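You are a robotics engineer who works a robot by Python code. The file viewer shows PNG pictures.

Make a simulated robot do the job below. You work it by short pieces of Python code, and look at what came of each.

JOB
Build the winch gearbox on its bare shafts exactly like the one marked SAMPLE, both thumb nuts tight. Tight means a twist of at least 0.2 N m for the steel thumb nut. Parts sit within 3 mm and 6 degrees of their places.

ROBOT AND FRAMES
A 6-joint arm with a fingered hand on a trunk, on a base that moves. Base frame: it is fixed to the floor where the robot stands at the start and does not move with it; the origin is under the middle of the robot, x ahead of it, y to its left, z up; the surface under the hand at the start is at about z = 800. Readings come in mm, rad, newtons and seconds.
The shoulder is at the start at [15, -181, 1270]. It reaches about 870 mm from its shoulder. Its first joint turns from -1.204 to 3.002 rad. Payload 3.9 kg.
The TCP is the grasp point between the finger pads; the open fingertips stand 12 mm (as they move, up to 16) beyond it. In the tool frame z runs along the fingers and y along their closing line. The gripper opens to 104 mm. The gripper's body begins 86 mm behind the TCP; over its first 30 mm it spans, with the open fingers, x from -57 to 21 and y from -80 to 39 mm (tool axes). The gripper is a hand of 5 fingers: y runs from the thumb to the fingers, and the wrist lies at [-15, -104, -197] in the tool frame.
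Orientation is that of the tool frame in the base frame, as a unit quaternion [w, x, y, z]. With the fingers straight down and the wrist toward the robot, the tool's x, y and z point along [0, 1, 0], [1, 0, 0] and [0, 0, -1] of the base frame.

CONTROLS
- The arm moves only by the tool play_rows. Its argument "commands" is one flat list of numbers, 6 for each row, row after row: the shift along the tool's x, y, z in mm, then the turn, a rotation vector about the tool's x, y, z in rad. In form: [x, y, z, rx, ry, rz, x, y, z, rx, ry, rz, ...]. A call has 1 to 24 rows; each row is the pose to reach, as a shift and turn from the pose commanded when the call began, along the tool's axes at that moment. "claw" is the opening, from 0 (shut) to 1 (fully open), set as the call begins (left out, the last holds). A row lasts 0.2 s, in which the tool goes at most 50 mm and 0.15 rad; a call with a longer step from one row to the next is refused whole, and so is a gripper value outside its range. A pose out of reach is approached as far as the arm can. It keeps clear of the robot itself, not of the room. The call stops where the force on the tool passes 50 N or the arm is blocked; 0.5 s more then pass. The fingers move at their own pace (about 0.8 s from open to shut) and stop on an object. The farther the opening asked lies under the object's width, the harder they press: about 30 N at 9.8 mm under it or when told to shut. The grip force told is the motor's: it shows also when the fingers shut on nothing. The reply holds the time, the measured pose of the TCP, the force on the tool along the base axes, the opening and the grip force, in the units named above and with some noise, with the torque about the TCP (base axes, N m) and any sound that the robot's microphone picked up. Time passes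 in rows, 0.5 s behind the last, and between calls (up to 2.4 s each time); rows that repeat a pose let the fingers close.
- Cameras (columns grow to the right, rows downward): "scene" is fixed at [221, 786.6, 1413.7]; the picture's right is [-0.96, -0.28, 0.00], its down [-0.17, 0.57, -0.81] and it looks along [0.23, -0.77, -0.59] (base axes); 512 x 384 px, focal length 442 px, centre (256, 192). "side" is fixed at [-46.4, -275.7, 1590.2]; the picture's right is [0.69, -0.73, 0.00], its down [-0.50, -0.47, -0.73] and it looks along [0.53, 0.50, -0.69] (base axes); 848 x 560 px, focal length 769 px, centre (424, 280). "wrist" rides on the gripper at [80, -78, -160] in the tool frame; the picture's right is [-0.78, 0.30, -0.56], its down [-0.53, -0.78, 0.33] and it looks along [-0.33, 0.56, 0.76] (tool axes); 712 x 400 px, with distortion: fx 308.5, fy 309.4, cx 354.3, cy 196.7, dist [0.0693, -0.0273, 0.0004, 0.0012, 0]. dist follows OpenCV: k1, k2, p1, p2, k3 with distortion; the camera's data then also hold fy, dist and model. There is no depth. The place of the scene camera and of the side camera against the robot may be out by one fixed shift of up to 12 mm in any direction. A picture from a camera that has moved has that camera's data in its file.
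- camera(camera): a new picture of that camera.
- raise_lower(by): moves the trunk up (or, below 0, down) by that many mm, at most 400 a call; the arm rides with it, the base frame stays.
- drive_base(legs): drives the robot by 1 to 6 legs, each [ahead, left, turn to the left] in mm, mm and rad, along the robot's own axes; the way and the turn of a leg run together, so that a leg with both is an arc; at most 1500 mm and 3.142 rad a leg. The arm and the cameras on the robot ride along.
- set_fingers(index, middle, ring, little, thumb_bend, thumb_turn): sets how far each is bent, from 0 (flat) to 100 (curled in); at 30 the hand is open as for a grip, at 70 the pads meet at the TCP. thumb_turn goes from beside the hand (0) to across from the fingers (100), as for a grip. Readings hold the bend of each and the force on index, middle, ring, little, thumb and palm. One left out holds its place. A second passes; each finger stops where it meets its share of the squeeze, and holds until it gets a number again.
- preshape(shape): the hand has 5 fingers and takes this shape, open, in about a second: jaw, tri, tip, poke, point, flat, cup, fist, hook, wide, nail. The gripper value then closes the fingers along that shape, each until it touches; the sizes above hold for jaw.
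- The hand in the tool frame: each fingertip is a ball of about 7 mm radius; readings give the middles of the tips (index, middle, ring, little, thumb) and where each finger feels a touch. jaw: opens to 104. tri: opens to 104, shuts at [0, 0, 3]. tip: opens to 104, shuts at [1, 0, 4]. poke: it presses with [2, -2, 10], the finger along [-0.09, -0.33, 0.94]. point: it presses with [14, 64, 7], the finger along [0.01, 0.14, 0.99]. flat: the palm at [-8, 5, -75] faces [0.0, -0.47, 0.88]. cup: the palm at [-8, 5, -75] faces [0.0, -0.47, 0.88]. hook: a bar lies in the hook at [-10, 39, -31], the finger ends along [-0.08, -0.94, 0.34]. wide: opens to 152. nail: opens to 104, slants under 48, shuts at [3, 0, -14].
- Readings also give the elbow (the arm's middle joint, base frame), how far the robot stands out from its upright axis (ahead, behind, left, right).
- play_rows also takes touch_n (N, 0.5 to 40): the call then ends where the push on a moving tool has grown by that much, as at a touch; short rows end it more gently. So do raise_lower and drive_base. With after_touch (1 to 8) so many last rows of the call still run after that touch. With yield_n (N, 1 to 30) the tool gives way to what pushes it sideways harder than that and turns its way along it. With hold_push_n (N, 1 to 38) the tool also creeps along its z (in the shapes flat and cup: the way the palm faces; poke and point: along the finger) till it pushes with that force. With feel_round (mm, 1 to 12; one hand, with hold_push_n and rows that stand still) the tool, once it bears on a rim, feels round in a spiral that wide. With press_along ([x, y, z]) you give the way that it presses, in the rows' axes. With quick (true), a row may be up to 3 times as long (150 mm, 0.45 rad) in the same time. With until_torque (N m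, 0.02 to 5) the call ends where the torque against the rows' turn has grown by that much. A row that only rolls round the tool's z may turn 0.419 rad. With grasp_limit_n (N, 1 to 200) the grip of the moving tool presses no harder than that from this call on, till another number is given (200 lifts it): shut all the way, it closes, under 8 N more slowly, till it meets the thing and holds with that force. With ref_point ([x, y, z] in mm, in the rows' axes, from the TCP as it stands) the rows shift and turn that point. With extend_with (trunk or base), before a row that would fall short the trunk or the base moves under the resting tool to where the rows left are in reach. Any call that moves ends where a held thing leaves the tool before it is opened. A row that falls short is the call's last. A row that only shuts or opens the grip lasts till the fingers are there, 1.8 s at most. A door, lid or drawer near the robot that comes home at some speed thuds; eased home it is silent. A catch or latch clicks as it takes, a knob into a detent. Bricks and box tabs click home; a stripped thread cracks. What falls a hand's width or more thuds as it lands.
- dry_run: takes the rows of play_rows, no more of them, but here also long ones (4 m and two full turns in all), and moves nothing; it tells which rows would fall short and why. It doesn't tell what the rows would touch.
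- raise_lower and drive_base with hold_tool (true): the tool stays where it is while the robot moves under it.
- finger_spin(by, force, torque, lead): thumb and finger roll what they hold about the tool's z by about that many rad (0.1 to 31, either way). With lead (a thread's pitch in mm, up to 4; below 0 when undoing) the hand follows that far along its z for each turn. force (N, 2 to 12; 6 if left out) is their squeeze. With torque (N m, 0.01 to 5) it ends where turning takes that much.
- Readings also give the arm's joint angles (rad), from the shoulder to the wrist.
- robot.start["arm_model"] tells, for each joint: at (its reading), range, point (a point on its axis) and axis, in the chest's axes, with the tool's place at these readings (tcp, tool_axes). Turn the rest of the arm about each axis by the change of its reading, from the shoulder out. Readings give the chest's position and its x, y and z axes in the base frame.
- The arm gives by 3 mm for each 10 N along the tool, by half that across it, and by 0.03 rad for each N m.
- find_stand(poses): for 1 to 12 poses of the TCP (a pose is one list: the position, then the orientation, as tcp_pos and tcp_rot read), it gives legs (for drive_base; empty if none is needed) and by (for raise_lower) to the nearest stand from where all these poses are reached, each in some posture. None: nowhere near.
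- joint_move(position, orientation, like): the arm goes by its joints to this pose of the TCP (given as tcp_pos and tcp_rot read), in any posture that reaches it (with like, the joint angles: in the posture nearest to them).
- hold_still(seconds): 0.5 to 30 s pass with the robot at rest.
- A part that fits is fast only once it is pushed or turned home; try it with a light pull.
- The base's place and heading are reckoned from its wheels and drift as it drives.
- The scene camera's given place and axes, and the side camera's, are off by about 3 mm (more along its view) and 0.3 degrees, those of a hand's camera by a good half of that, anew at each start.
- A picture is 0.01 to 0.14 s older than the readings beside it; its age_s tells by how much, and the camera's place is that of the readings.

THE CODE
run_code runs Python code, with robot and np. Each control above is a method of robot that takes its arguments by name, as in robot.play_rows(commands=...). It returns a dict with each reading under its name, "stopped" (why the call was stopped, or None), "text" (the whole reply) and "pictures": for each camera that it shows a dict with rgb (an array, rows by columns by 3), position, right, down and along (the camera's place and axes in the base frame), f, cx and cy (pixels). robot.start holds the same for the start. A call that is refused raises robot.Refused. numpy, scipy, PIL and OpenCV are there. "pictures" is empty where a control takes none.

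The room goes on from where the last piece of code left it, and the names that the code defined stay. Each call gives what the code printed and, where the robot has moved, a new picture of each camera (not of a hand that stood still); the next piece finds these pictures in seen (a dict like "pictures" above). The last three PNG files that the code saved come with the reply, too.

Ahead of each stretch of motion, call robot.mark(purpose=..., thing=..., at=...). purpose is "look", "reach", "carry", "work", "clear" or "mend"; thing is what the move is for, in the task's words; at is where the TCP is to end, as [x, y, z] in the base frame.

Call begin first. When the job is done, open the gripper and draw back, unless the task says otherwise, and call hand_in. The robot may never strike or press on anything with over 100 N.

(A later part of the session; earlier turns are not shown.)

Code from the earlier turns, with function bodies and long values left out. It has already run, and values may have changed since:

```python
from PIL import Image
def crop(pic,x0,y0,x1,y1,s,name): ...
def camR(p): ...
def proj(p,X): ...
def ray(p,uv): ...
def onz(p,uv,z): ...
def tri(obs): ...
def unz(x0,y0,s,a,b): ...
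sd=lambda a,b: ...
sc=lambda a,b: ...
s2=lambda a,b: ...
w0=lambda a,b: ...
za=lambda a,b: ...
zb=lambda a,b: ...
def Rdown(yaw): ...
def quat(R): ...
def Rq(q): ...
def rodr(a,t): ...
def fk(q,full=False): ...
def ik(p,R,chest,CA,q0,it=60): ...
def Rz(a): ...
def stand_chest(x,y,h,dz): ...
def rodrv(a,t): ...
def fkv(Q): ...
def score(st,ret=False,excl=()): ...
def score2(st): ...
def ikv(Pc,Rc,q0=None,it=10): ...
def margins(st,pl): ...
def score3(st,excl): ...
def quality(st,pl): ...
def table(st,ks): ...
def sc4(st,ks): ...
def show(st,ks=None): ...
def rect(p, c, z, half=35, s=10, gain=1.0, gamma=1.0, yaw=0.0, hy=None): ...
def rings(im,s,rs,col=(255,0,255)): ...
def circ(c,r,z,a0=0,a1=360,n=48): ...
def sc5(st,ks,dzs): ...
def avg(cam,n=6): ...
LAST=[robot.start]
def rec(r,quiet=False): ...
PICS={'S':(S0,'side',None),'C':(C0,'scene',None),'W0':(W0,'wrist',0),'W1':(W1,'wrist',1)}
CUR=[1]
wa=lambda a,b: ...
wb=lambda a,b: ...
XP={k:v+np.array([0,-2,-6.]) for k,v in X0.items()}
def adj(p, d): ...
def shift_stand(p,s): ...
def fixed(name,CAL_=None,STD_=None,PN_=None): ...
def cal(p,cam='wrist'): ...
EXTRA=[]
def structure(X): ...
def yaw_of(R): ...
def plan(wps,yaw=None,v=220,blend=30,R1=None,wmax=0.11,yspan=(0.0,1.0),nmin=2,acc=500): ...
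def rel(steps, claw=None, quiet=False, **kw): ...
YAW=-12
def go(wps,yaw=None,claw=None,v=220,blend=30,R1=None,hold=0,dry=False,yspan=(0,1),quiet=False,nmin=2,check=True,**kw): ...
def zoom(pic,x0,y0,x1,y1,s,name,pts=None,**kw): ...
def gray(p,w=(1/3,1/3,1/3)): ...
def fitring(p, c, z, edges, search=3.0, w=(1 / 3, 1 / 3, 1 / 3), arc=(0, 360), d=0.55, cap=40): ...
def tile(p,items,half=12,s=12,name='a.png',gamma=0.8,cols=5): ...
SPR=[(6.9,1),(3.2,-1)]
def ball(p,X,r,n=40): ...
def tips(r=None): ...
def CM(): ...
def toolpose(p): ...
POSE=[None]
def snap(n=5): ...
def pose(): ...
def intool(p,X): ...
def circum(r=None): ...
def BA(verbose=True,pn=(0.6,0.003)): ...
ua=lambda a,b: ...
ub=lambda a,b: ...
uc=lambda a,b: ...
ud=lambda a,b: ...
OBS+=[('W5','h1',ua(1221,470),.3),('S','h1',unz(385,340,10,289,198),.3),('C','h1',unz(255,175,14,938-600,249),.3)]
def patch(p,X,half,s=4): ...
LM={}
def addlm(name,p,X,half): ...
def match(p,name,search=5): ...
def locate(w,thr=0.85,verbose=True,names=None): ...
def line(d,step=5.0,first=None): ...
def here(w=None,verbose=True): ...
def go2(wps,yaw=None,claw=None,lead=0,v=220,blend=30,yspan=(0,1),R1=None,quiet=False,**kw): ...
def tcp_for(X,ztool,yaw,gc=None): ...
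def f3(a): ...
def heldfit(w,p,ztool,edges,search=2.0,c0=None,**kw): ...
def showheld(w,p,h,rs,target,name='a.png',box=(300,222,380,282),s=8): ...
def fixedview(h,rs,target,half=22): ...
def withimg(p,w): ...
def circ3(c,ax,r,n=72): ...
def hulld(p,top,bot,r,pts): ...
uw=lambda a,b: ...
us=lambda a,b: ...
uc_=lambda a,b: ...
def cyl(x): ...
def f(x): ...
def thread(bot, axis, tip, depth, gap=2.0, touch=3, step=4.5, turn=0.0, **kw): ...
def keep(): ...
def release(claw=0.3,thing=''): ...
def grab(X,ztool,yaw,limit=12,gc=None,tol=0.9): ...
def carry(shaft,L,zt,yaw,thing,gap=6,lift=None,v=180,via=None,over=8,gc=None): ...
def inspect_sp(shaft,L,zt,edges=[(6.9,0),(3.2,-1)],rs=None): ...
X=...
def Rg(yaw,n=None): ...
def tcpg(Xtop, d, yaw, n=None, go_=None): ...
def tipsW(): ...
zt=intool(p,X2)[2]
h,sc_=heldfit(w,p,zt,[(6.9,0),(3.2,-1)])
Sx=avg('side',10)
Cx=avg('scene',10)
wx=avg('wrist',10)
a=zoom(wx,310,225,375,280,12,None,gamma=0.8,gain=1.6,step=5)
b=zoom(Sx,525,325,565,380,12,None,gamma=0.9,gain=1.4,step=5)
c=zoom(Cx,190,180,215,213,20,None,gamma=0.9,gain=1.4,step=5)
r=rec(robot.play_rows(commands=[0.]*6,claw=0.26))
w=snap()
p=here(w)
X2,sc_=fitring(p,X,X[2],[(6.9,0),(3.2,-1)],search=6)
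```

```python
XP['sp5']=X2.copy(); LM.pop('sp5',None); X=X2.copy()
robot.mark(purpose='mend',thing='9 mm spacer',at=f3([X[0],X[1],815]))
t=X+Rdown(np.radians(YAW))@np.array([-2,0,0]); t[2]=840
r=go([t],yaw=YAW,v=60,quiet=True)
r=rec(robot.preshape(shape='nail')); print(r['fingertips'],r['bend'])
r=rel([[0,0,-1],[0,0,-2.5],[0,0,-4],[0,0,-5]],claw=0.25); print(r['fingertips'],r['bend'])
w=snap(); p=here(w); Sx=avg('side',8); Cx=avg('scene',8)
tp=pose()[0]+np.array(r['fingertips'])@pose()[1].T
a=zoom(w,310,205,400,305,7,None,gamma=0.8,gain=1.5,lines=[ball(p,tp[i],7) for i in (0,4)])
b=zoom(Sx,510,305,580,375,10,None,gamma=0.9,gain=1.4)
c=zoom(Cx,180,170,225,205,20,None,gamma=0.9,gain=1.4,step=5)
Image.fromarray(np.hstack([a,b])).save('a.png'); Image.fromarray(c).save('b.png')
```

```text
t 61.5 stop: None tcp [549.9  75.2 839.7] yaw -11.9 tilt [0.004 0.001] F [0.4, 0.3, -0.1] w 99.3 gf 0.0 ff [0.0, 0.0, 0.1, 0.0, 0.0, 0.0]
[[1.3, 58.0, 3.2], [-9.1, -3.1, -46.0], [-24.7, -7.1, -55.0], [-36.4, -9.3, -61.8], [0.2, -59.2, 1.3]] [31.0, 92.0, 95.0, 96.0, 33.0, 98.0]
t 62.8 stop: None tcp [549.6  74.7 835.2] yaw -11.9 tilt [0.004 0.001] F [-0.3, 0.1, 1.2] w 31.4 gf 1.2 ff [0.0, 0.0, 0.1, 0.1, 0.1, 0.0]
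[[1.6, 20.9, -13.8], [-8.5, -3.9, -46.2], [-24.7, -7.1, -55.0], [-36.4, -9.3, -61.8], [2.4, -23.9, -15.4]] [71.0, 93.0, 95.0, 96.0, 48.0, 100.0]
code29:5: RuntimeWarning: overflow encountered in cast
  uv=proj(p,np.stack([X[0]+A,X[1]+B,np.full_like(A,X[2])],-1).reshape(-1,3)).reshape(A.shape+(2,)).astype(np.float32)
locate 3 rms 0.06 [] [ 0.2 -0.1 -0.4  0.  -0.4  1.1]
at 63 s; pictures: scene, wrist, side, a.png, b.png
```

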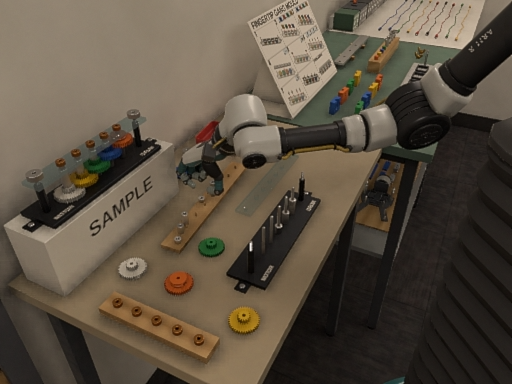

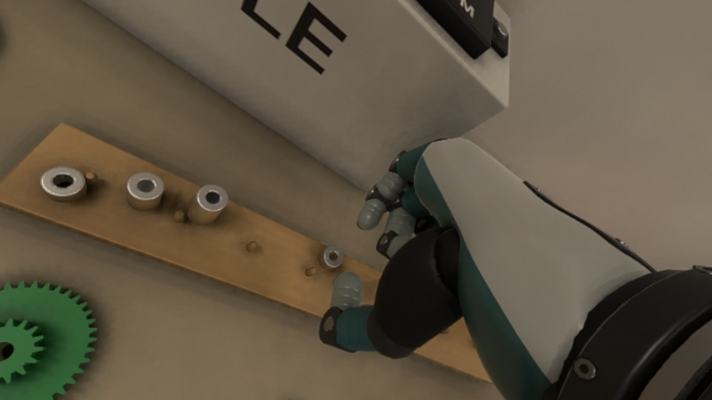

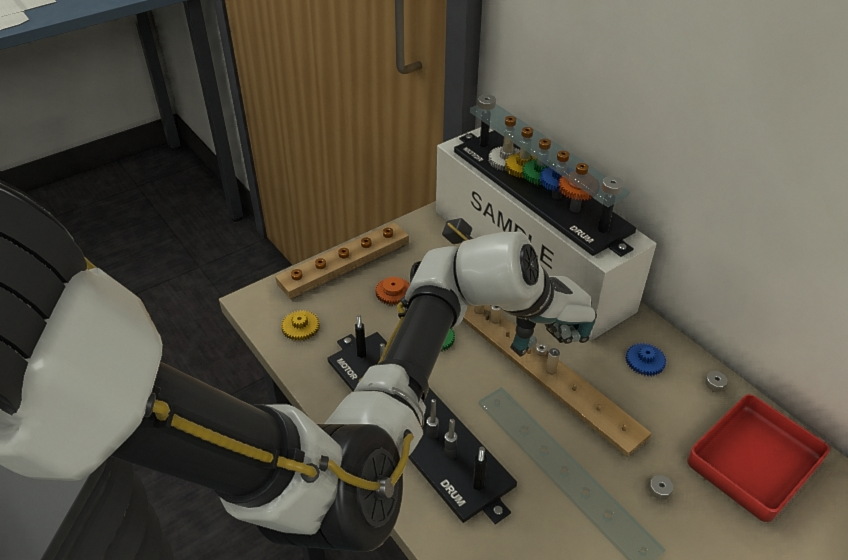

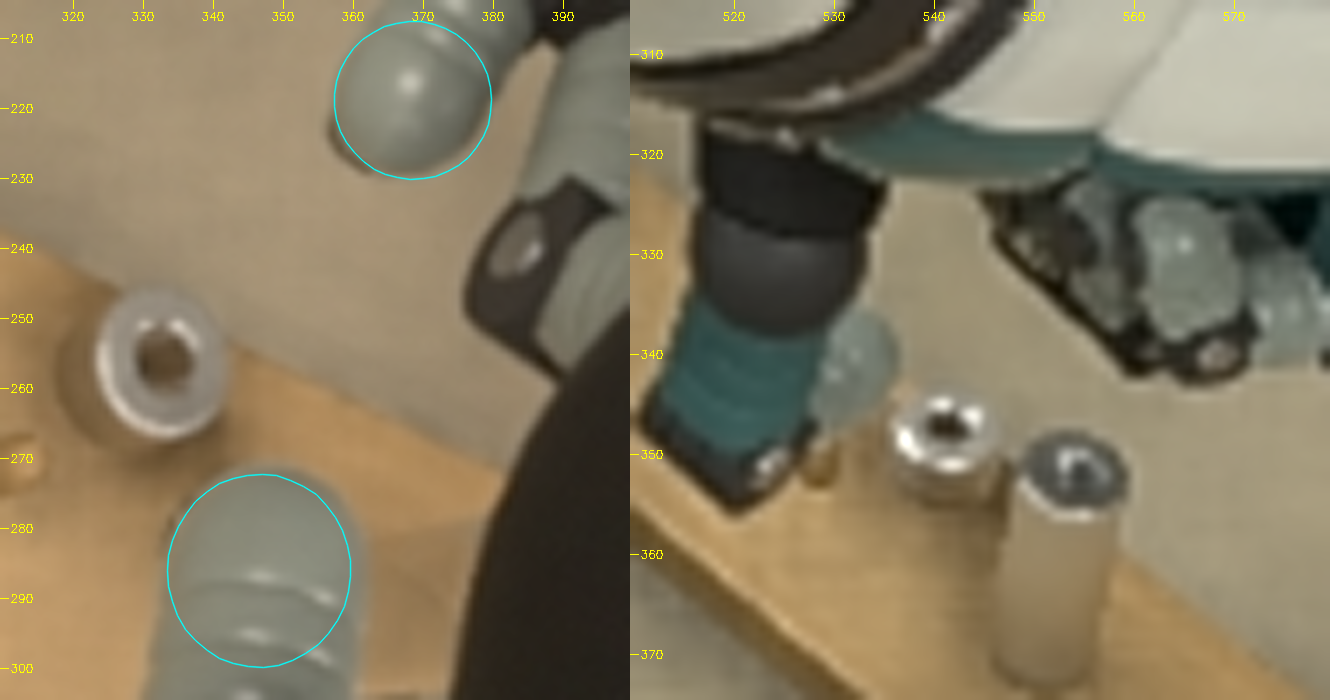

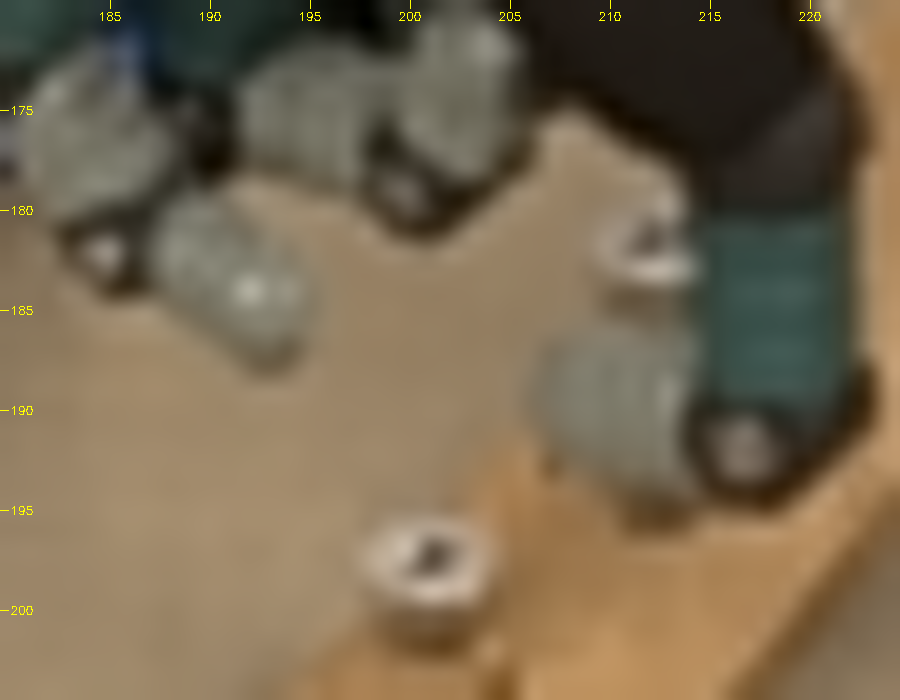

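```python
import warnings; warnings.filterwarnings('ignore')
NN=np.array([0,-0.03,1.]); NN/=np.linalg.norm(NN); GN=np.array([2.4,-1.0,-14.5])
yw=20; t=tcpg(X,0,yw,NN,GN); print(t)
r=go([t+[0,0,17]],R1=Rg(yw,NN),v=60,claw=0.2,quiet=True)
w=snap(); p=here(w); X2,sc_=fitring(p,X,X[2],[(6.9,0),(3.2,-1)]); print(X2-X,r['fingertips'])
ft=np.array(r['fingertips']); GN=np.array([2.4,(ft[0,1]+ft[4,1])/2*0.7,-14.5]); t=tcpg(X2,0,yw,NN,GN); d=t-pose()[0]
r=rel([d*[1,1,.25],d*[1,1,.5],d*[1,1,.7],d*[1,1,.85],d,d-[0,0,1.5],d-[0,0,3]],touch_n=2); print(r.get('touch'),r['fingertips'])
w=snap(); p=here(w); X2,sc_=fitring(p,X,X[2],[(6.9,0),(3.2,-1)]); print(X2-X,intool(p,X2),np.round(tipsW()-X2,1))
Image.fromarray(np.hstack([showheld(w,p,X2,[(7,0),(7,9)],X2-[0,0,100],None,box=(320,215,400,295),s=6)]+fixedview(X2,[(7,0),(7,9)],X2-[0,0,100]))).save('a.png')
```

```text
[553.06010398  76.37447281 806.06324233]
locate 4 rms 0.11 [] [ 0.8  0.9  0.4 -0.1  4.2 -1.2]
[ 0.2  -0.05  0.  ] [[3.6, 17.5, -13.7], [-8.5, -3.9, -46.2], [-24.7, -7.1, -55.0], [-36.2, -7.6, -62.1], [2.4, -18.0, -14.7]]
t 67.1 stop: stopped in row 7: the force on the tool changed by as much as was asked; the commanded pose now lies on the row's line, as far along as the tool got tcp [551.9  75.9 804.3] yaw 19.9 tilt [0.013 0.008] F [1.1, 0.2, 0.4] w 21.7 gf 0.2 ff [0.0, 0.0, 0.0, 0.1, 0.3, 0.0]
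None [[3.6, 17.5, -13.7], [-8.5, -3.9, -46.2], [-24.7, -7.1, -55.0], [-36.2, -7.6, -62.1], [1.9, -18.6, -14.9]]
locate 3 rms 0.12 [] [ 0.1 -0.3  1.  -0.5  2.3  1. ]
[ 0.05 -0.1   0.  ] [  1.91657764   0.03776786 -15.02000817] [[ 15.9   7.5  -1. ]
 [ -0.7 -11.4  31.1]
 [-17.5  -6.3  -0.5]]
at 67 s; pictures: scene, wrist, side, a.png
```

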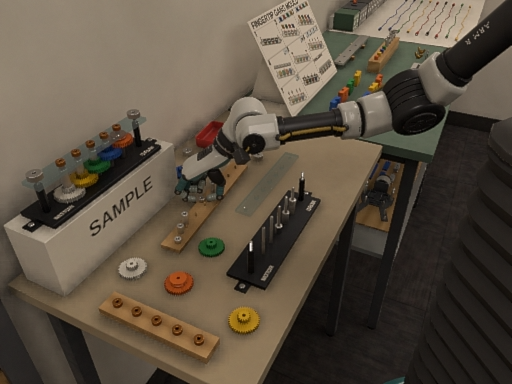

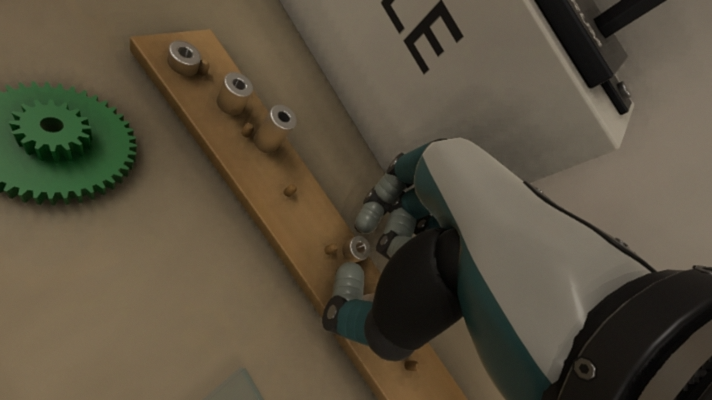

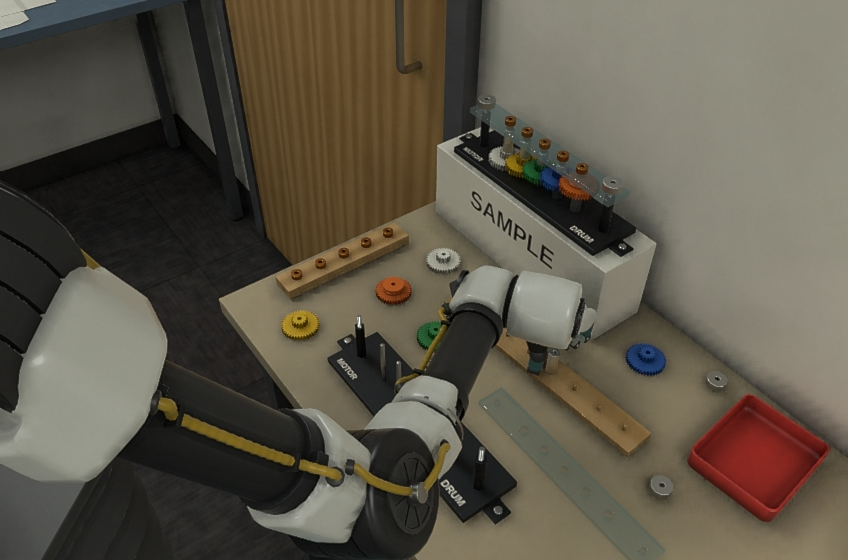

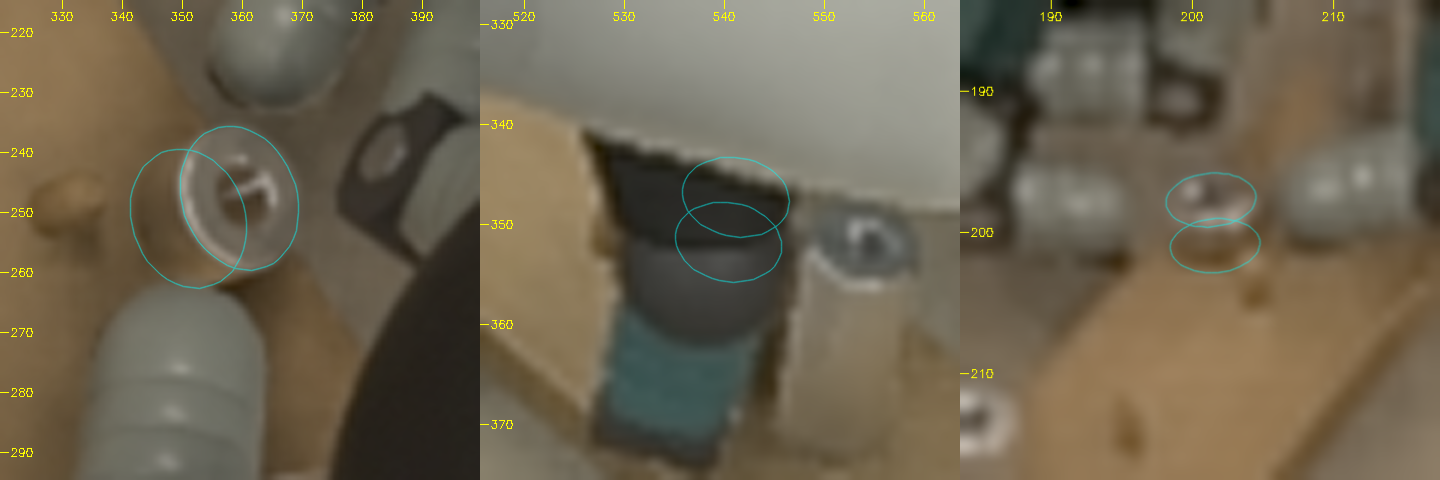

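```python
r=rec(robot.play_rows(commands=[-0.6,0,-0.4,-0.02,0,0],ref_point=[2,-18,-7]),True); print(np.round(Rq(r['tcp_rot'])[:,1],3))
r=rec(robot.play_rows(commands=[0.]*6,claw=0.0,grasp_limit_n=5)); print(r.get('touch'),r['fingertips'])
w=snap(); p=here(w); X3,sc_=fitring(p,X2,X[2],[(6.9,0),(3.2,-1)]); print(X3-X2,intool(p,X3),np.round(tipsW()-X3,1))
Image.fromarray(np.hstack([showheld(w,p,X3,[(7,0),(7,9)],X2-[0,0,100],None,box=(320,215,400,295),s=6)]+fixedview(X3,[(7,0),(7,9)],X2-[0,0,100]))).save('a.png')
```

```text
[0.938 0.342 0.045]
t 69.0 stop: None tcp [552.2  76.4 804.6] yaw 20.0 tilt [0.041 0.02 ] F [-0.7, -0.3, -0.1] w 9.6 gf 5.1 ff [3.9, 0.0, 0.0, 0.0, 4.0, 0.1]
[[2.6, 6.1, -13.6], None, None, None, [1.6, -8.4, -15.2]] [[3.0, 11.3, -14.8], [-8.7, -3.9, -52.3], [-24.5, -6.6, -60.5], [-35.9, -7.6, -66.6], [2.8, -13.7, -15.9]]
locate 2 rms 0.07 [] [-0.1  0.6  0.1 -1.2 -0.4  1.4]
[-0.1  -0.55  0.  ] [  1.05400003  -0.34008575 -14.97141221] [[ 10.3   5.8   0.4]
 [ -1.5 -11.1  37.1]
 [-13.2  -2.9   0.3]]
at 69 s; pictures: scene, wrist, side, a.png
```

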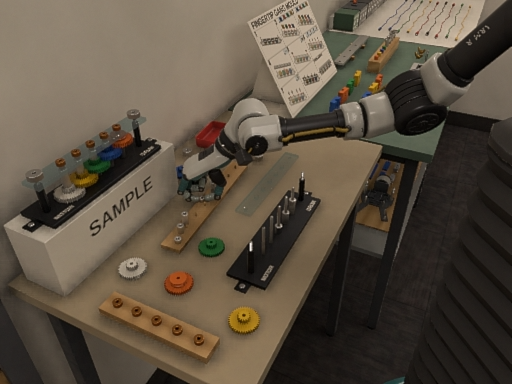

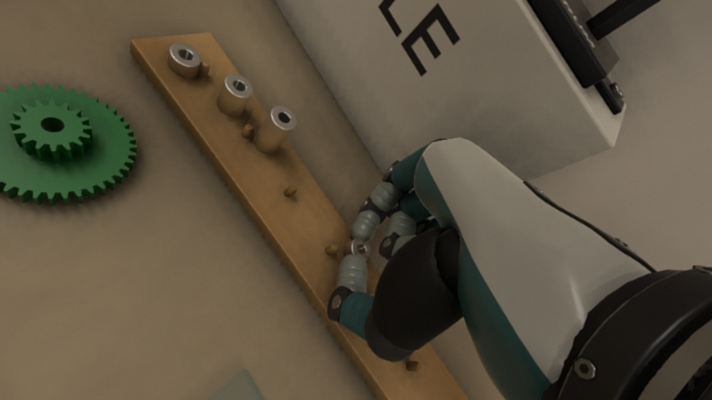

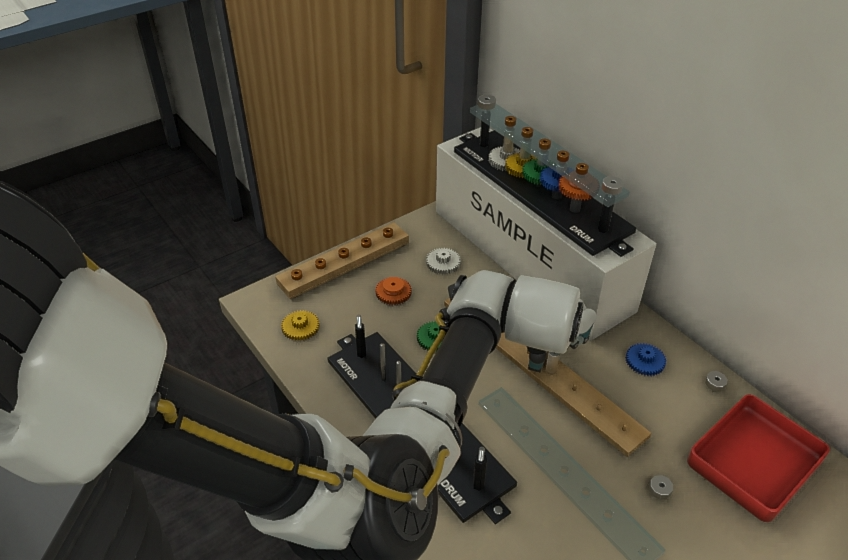

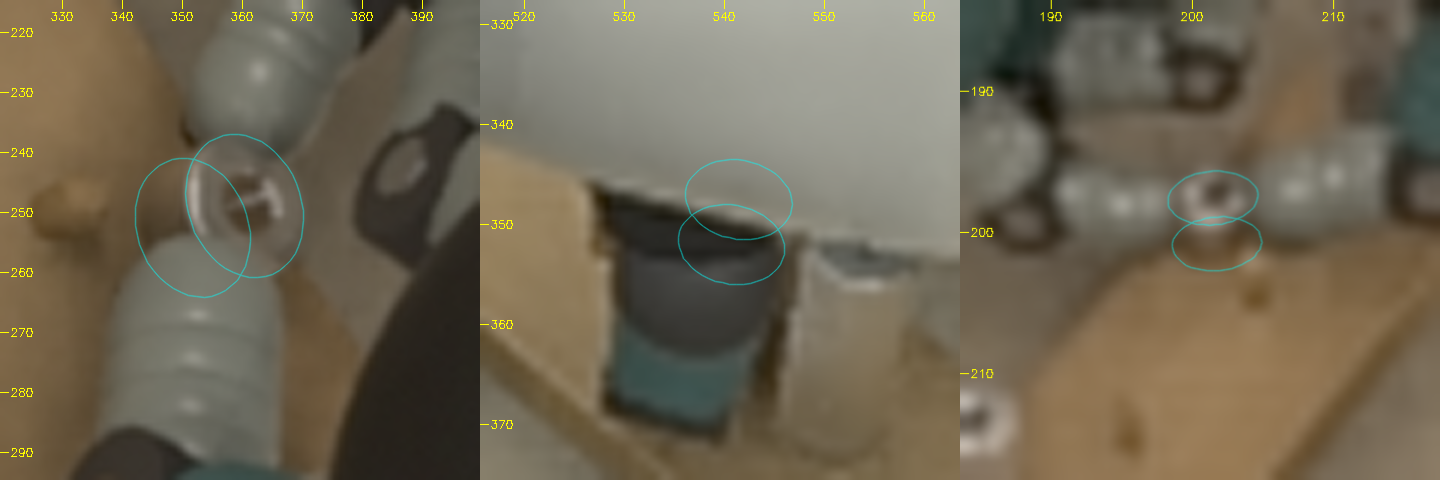

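```python
r=rec(robot.play_rows(commands=[0,0,0,0.015,0,0]+[0,0,0,0.025,0,0]*5,ref_point=[2,-1,-11],hold_push_n=9)); print(r.get('touch'),r['fingertips'],r.get('mean force'))
w=snap(); p=here(w); X3,sc_=fitring(p,X2,X[2],[(6.9,0),(3.2,-1)]); print(X3-X2,intool(p,X3),np.round(tipsW()-X3,1)); zt=intool(p,X3)[2]
a=showheld(w,p,X3,[(7,0),(7,9)],X2-[0,0,100],None,box=(320,215,400,295),s=6)
r=rel([[0,0,2],[0,0,5],[0,0,8]]); print(r.get('touch'),r['fingertips'])
w=snap(); p=here(w); h,sc_=heldfit(w,p,zt,[(6.9,0),(3.2,-1)],c0=intool(p,X3)[:2]); print(intool(p,h))
Image.fromarray(np.hstack([a,showheld(w,p,h,[(7,0),(7,9)],X2-[0,0,100],None,box=(320,215,400,295),s=6)]+fixedview(h,[(7,0),(7,9)],X2-[0,0,100])[1:])).save('a.png')
```

```text
t 70.4 stop: None tcp [553.3  76.2 804.2] yaw 20.1 tilt [0.02  0.011] F [-0.4, -1.0, 8.9] w 10.4 gf 4.9 ff [11.7, 0.0, 0.0, 0.0, 9.9, 0.0]
[[4.5, 8.4, -8.9], None, None, None, [3.2, -9.5, -11.6]] [[4.4, 10.8, -13.1], [-8.5, -2.7, -57.6], [-25.3, -5.6, -64.1], [-35.2, -5.4, -69.0], [3.0, -12.8, -16.0]] [-0.72, -1.01, 8.94]
locate 3 rms 0.13 [] [ 0.   0.5  0.  -1.1  0.2  0.8]
[ 0.75 -0.3   0.  ] [  1.67538936  -0.58686845 -15.8456585 ] [[  9.8   6.5  -2.5]
 [  0.7 -10.7  41.7]
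 [-11.9  -2.9  -0.1]]
t 71.3 stop: None tcp [553.7  75.  806.9] yaw 20.2 tilt [0.013 0.005] F [-0.8, -0.2, -0.9] w 9.1 gf 5.0 ff [3.8, 0.1, 0.1, 0.0, 3.8, 0.1]
[[1.9, 6.4, -11.6], None, None, None, [1.2, -7.9, -15.4]] [[3.9, 10.5, -13.4], [-8.5, -2.7, -57.6], [-25.3, -5.6, -64.1], [-35.2, -5.4, -69.0], [3.5, -12.1, -15.3]]
locate 3 rms 0.14 [] [-0.5  0.3  0.8 -2.   0.6  0.3]
[  1.71009813  -0.85642249 -15.85210259]
at 71 s; pictures: scene, wrist, side, a.png
```

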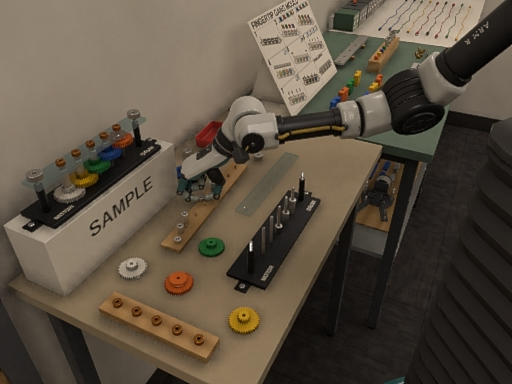

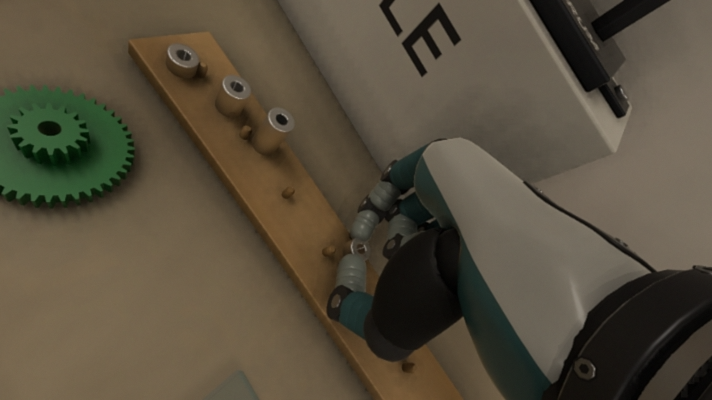

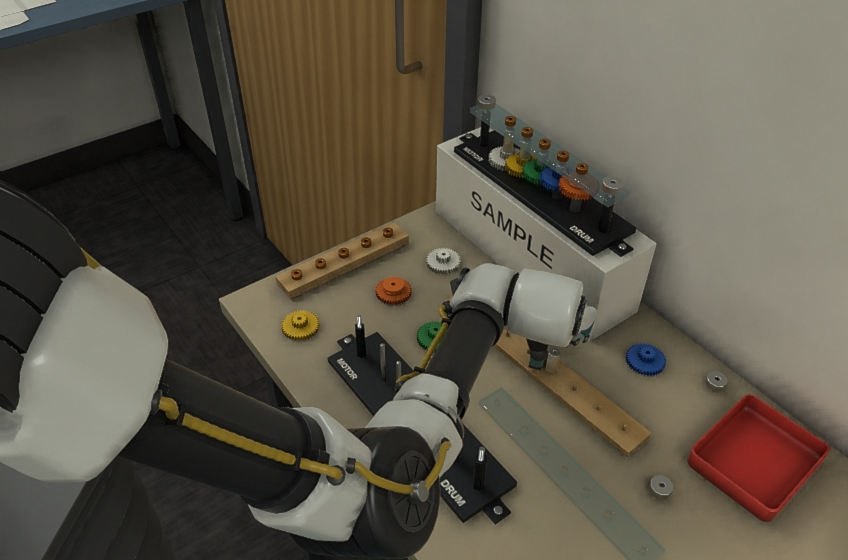

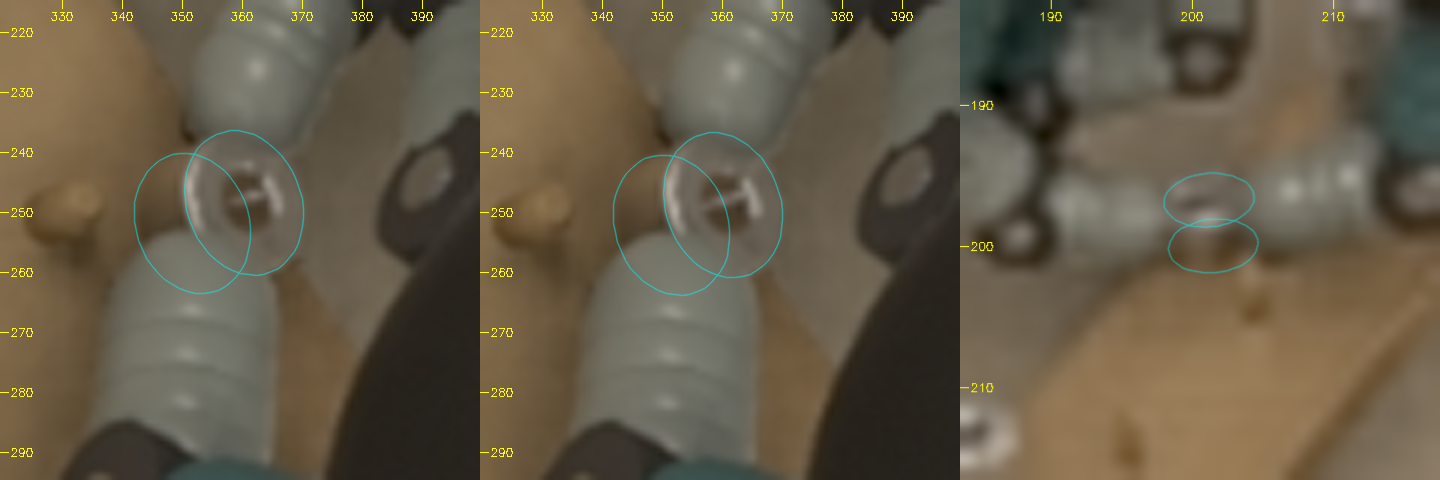

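```python
HT=intool(p,h); a0,Rh=pose(); s=XP['sh2']; Rh=Rg(yw,np.array([0,-0.02,1.]))
t=s+[0,0,9+5]-Rh@HT
robot.mark(purpose='carry',thing='9 mm spacer',at=f3(t-[0,0,17]))
r=go2([[a0[0],a0[1],t[2]+12],t+[0,0,12],t],R1=Rh,v=150,blend=[25,8]); print(r.get('touch'),r['fingertips'])
w=snap(6); p=here(w); h,sc_=heldfit(w,p,zt,[(6.9,0),(3.2,-1)],c0=HT[:2]); print(intool(p,h),'to go',s+[0,0,9]-h)
rs=[(7,0),(7,9)]
Image.fromarray(np.hstack([showheld(w,p,h,rs,s,None,box=(320,215,400,275))]+fixedview(h,rs,s))).save('a.png')
```

```text
t 75.0 stop: None tcp [371.9 161.  873.2] yaw 19.9 tilt [0.017 0.007] F [0.2, 0.9, 0.4] w 9.0 gf 4.5 ff [3.7, 0.0, 0.0, 0.1, 3.7, 0.0]
[[1.4, 6.3, -12.1], None, None, None, [1.9, -7.8, -13.1]] [[3.9, 10.5, -13.4], [-8.5, -2.7, -57.6], [-25.3, -5.6, -64.1], [-35.2, -5.4, -69.0], [3.5, -12.1, -15.3]]
locate 6 rms 0.69 [('cornerMa', np.float64(1.5))] [-0.   0.7 -0.5 -1.1 -0.7  3.5]
[  1.69699045  -0.96743152 -15.84793505] to go [ 0.62346094  0.99281125 -5.45049987]
at 75 s; pictures: scene, wrist, side, a.png
```

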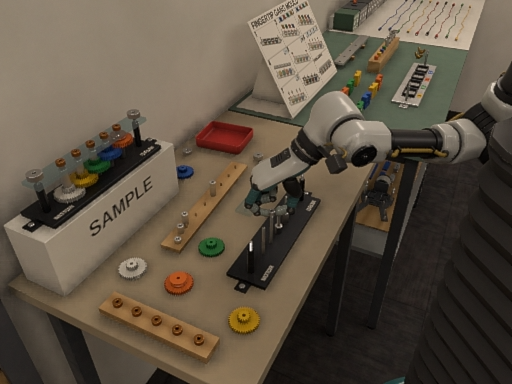

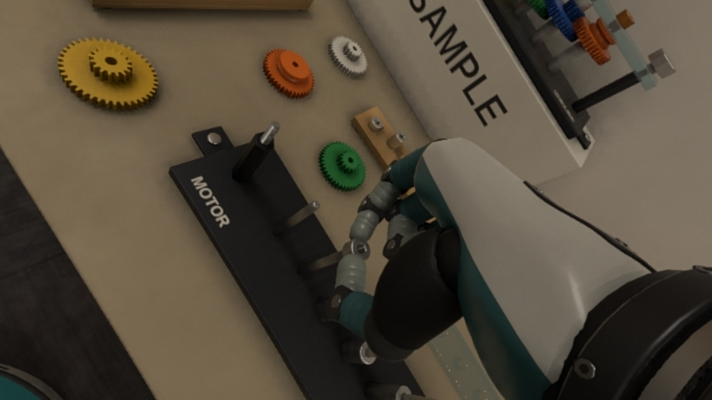

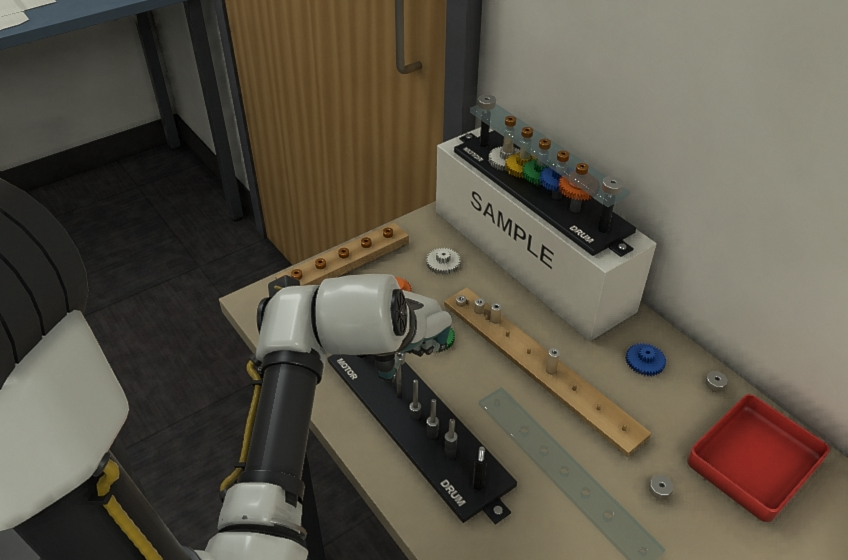

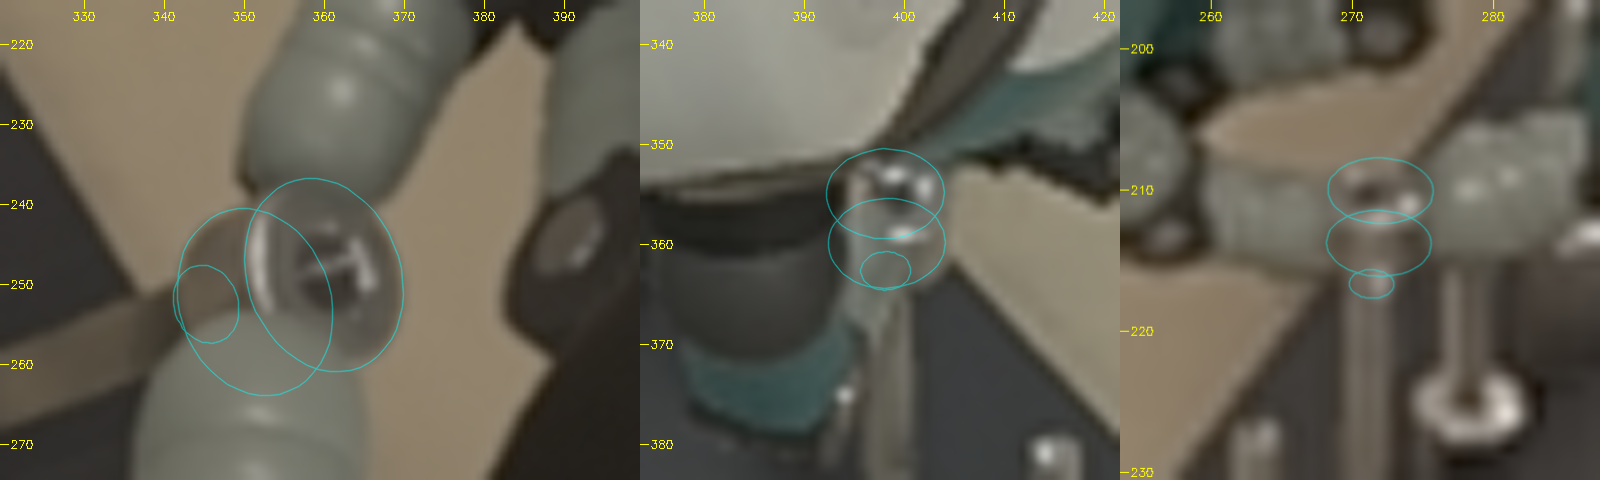

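```python
def addview(name,w,p,rings_=(),lms=True,thr=0.85,manual={}):
    PICS[name]=(w,'wrist',CUR[0]); out=[]
    for k in rings_:
        e,dd=(SPR,.6) if k.startswith('sp') else ([(3.1,-1)],.9)
        X,sc_=fitring(p,XP[k],XP[k][2],e,search=3,d=dd); OBS.append((name,k,proj(p,X)[0],0.3)); out.append((k,np.round(X-XP[k],1)[:2].tolist(),round(sc_)))
    for k,uv in manual.items(): OBS.append((name,k,np.array(uv),0.35))
    print(out)
w=snap(10); W8=w
pts=[proj(p,XP[k])[0] for k in XP]
a=zoom(w,160,110,330,240,7,'a.png',pts=pts,gamma=0.7)
```

```text
at 75 s; pictures: a.png
```

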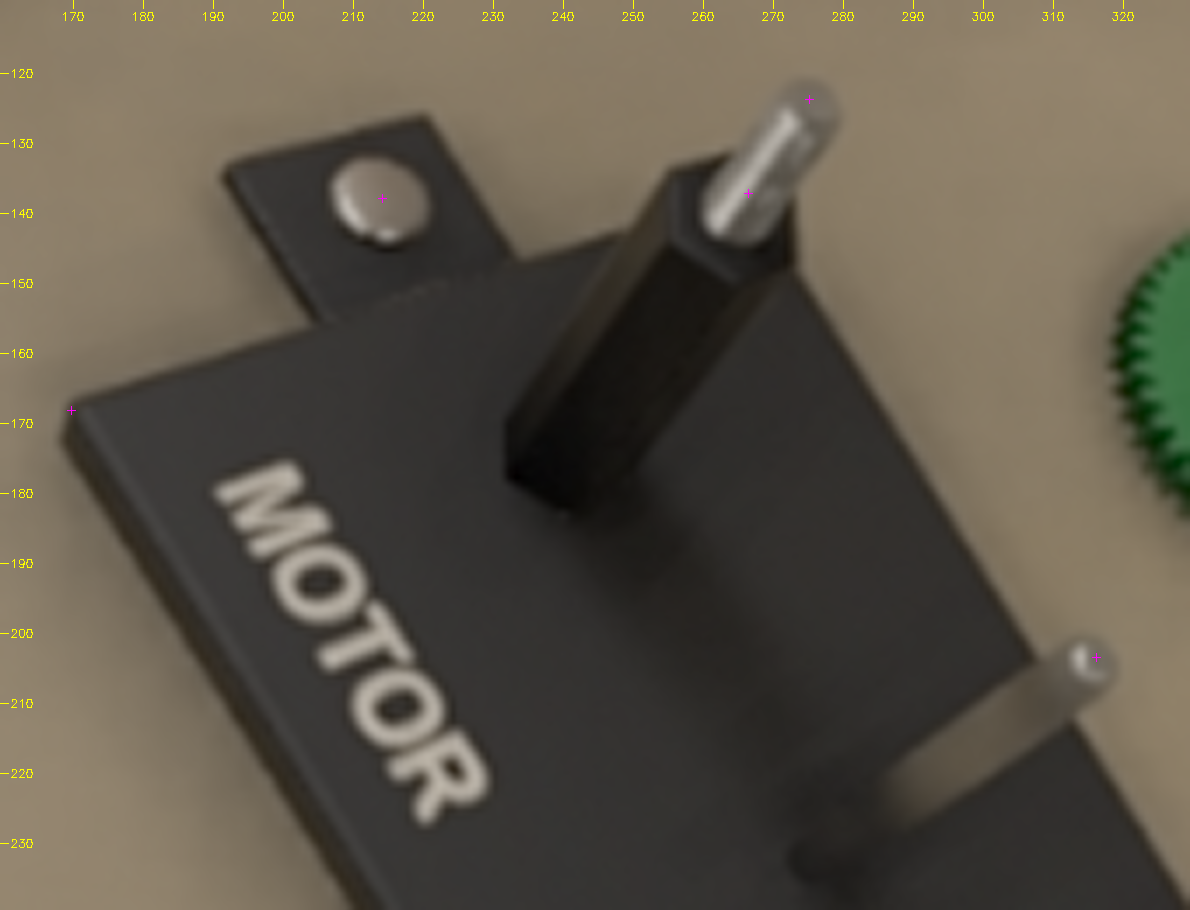

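```python
u8=lambda a,b:unz(160,110,7,a,b)
OBS[:]=[o for o in OBS if o[1]!='sp5' or o[0] in('S','C','W1','W2','W3')]; X5now=XP['sp5'].copy(); XP['sp5']=np.array([547.2,77.3,820.3])
addview('W8',W8,p,['yellow','white','orange','green','sp1','sp2'],manual={'sh1':u8(1091,660),'postM':u8(809,103),'screwM':u8(381,199),'cornerMa':u8(73,405)})
p5=fixed('W5')
for n in ('M','OT','R','DR','UM'):
    XP['t_'+n]=LM[n][0].copy(); OBS.append(('W5','t_'+n,proj(p5,LM[n][0])[0],0.15))
    X_,m=match(p,n,3)
    if m>0.85: OBS.append(('W8','t_'+n,proj(p,X_)[0],0.2))
EXTRA[:]=[lambda X:[(X['t_'+n][2]-X['cornerMa'][2])/0.2 for n in ('M','OT','R','DR','UM')]]
sol=BA()
print({k:np.round(XP[k],1).tolist() for k in ['sh1','sh2','sh5','postM','postD','cornerMa','green','yellow','white','orange','sp1','b1']})
def regen():
    LM.clear(); pf=fixed('W5')
    for n in ('M','OT','R','DR','UM'): addlm(n,pf,XP['t_'+n],7)
    for n in ('postM','postD'): addlm(n,pf,XP[n],3.5)
    addlm('cornerDa',pf,XP['cornerDa'],5); addlm('cornerMb',pf,XP['cornerMb'],5); addlm('screwM',pf,XP['screwM'],8)
    for n in ('sh1','sh2'): addlm(n,pf,XP[n],4)
    for n in ('green','orange'): addlm(n,pf,XP[n],10)
    for n in ('sp1','sp2','sp3'): addlm(n,pf,XP[n],7)
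    p3=fixed('W3'); addlm('sp6',p3,XP['sp6'],7.5); addlm('blue',p3,XP['blue'],10); addlm('nutA',p3,XP['nutA'],10)
    p8=fixed('W8')
    for n,h_ in (('yellow',10),('white',10),('orange',10),('green',10),('sh1',4),('postM',3.5),('screwM',8),('sp1',7),('sp2',7)): addlm(n+'/8',p8,XP[n],h_)
def drop(k):
    for n in list(LM):
        if n.split('/')[0]==k: LM.pop(n)
regen()
p=fixed('W8'); POSE[0]=(LAST[0]['clock'],)+toolpose(p)
h,sc_=heldfit(W8,p,zt,[(6.9,0),(3.2,-1)],c0=HT[:2]); print(intool(p,h),'to go',XP['sh2']+[0,0,9]-h)
```

```text
[('yellow', [0.0, 0.2], 38), ('white', [-0.2, -0.6], 35), ('orange', [0.1, -0.2], 31), ('green', [-0.3, -0.4], 28), ('sp1', [-0.8, 0.0], 28), ('sp2', [-1.2, -0.3], 25)]
S rms 0.16 [] 
C rms 0.23 [] 
W0 rms 0.25 [] [ 0.1 -0.1 -0.3  0.7 -0.4  0.3]
W1 rms 0.16 [] [ 0.1 -0.1  0.1  0.4  1.5 -0. ]
W2 rms 0.11 [] [ 0.1 -0.   1.  -1.2 -1.7  0.6]
W3 rms 0.04 [] [-0.9 -0.3 -0.6  1.3 -2.3 -0.4]
W5 rms 0.13 [] [0.3 0.3 0.5 1.  2.5 0.7]
W8 rms 0.12 [] [ 0.1  0.1 -0.6 -1.2  0.3  0.1]
side [-5.1  2.1  7.1] [-0.0008  0.0054  0.0018]
scene [-1.7  9.  -2.8] [0.0004 0.006  0.0039]
wrist [-0.3 -0.4 -0.5] [ 0.001  -0.0001  0.0013]
{0: array([-4.762e+00,  1.910e+00, -1.000e-03]), 1: array([0., 0., 0.])}
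{'sh1': [377.1, 198.3, 875.9], 'sh2': [370.7, 163.8, 875.9], 'sh5': [351.5, 60.4, 875.9], 'postM': [386.7, 250.0, 883.5], 'postD': [341.8, 8.8, 883.5], 'cornerMa': [351.7, 278.7, 808.2], 'green': [481.6, 203.7, 817.7], 'yellow': [367.5, 353.7, 817.7], 'white': [602.7, 299.2, 817.7], 'orange': [504.8, 308.2, 817.9], 'sp1': [546.6, 215.8, 820.7], 'b1': [419.5, 420.4, 825.8]}
[  1.69719151  -0.96745685 -15.84784683] to go [ 0.55930803  0.90316646 -6.06080095]
at 75 s; pictures: none, as the robot has not moved
```

```python
r=thread(h+[0.25,0,-9],[0,0,1],XP['sh2'],17,touch=2,step=3); print(r.get('touch'),r['fingertips'])
w=snap(6); p=here(w); h,sc_=heldfit(w,p,zt,[(6.9,0),(3.2,-1)],c0=HT[:2]); print(intool(p,h),h-XP['sh2'])
showheld(w,p,h,rs,XP['sh2'],'a.png',box=(320,215,400,275))
```

```text
t 77.4 stop: stopped in row 9: the force on the tool changed by as much as was asked; the commanded pose now lies on the row's line, as far along as the tool got tcp [371.6 162.1 853.8] yaw 19.9 tilt [0.017 0.007] F [-1.0, -0.3, -1.2] w 8.7 gf 5.1 ff [3.7, 0.0, 0.1, 0.0, 4.4, 0.0]
[[1.8, 5.7, -12.5], None, None, None, [1.7, -7.9, -14.7]] [[3.9, 10.5, -13.4], [-8.5, -2.7, -57.6], [-25.3, -5.6, -64.1], [-35.2, -5.4, -69.0], [2.9, -14.1, -14.8]]
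locate 17 rms 0.18 [] [ 0.1  0.2  0.4 -0.5  0.8 -1.9]
[  1.78633196  -1.3604846  -15.85613658] [-1.44715282  0.13129453 -5.16867037]
at 77 s; pictures: scene, wrist, side, a.png
```

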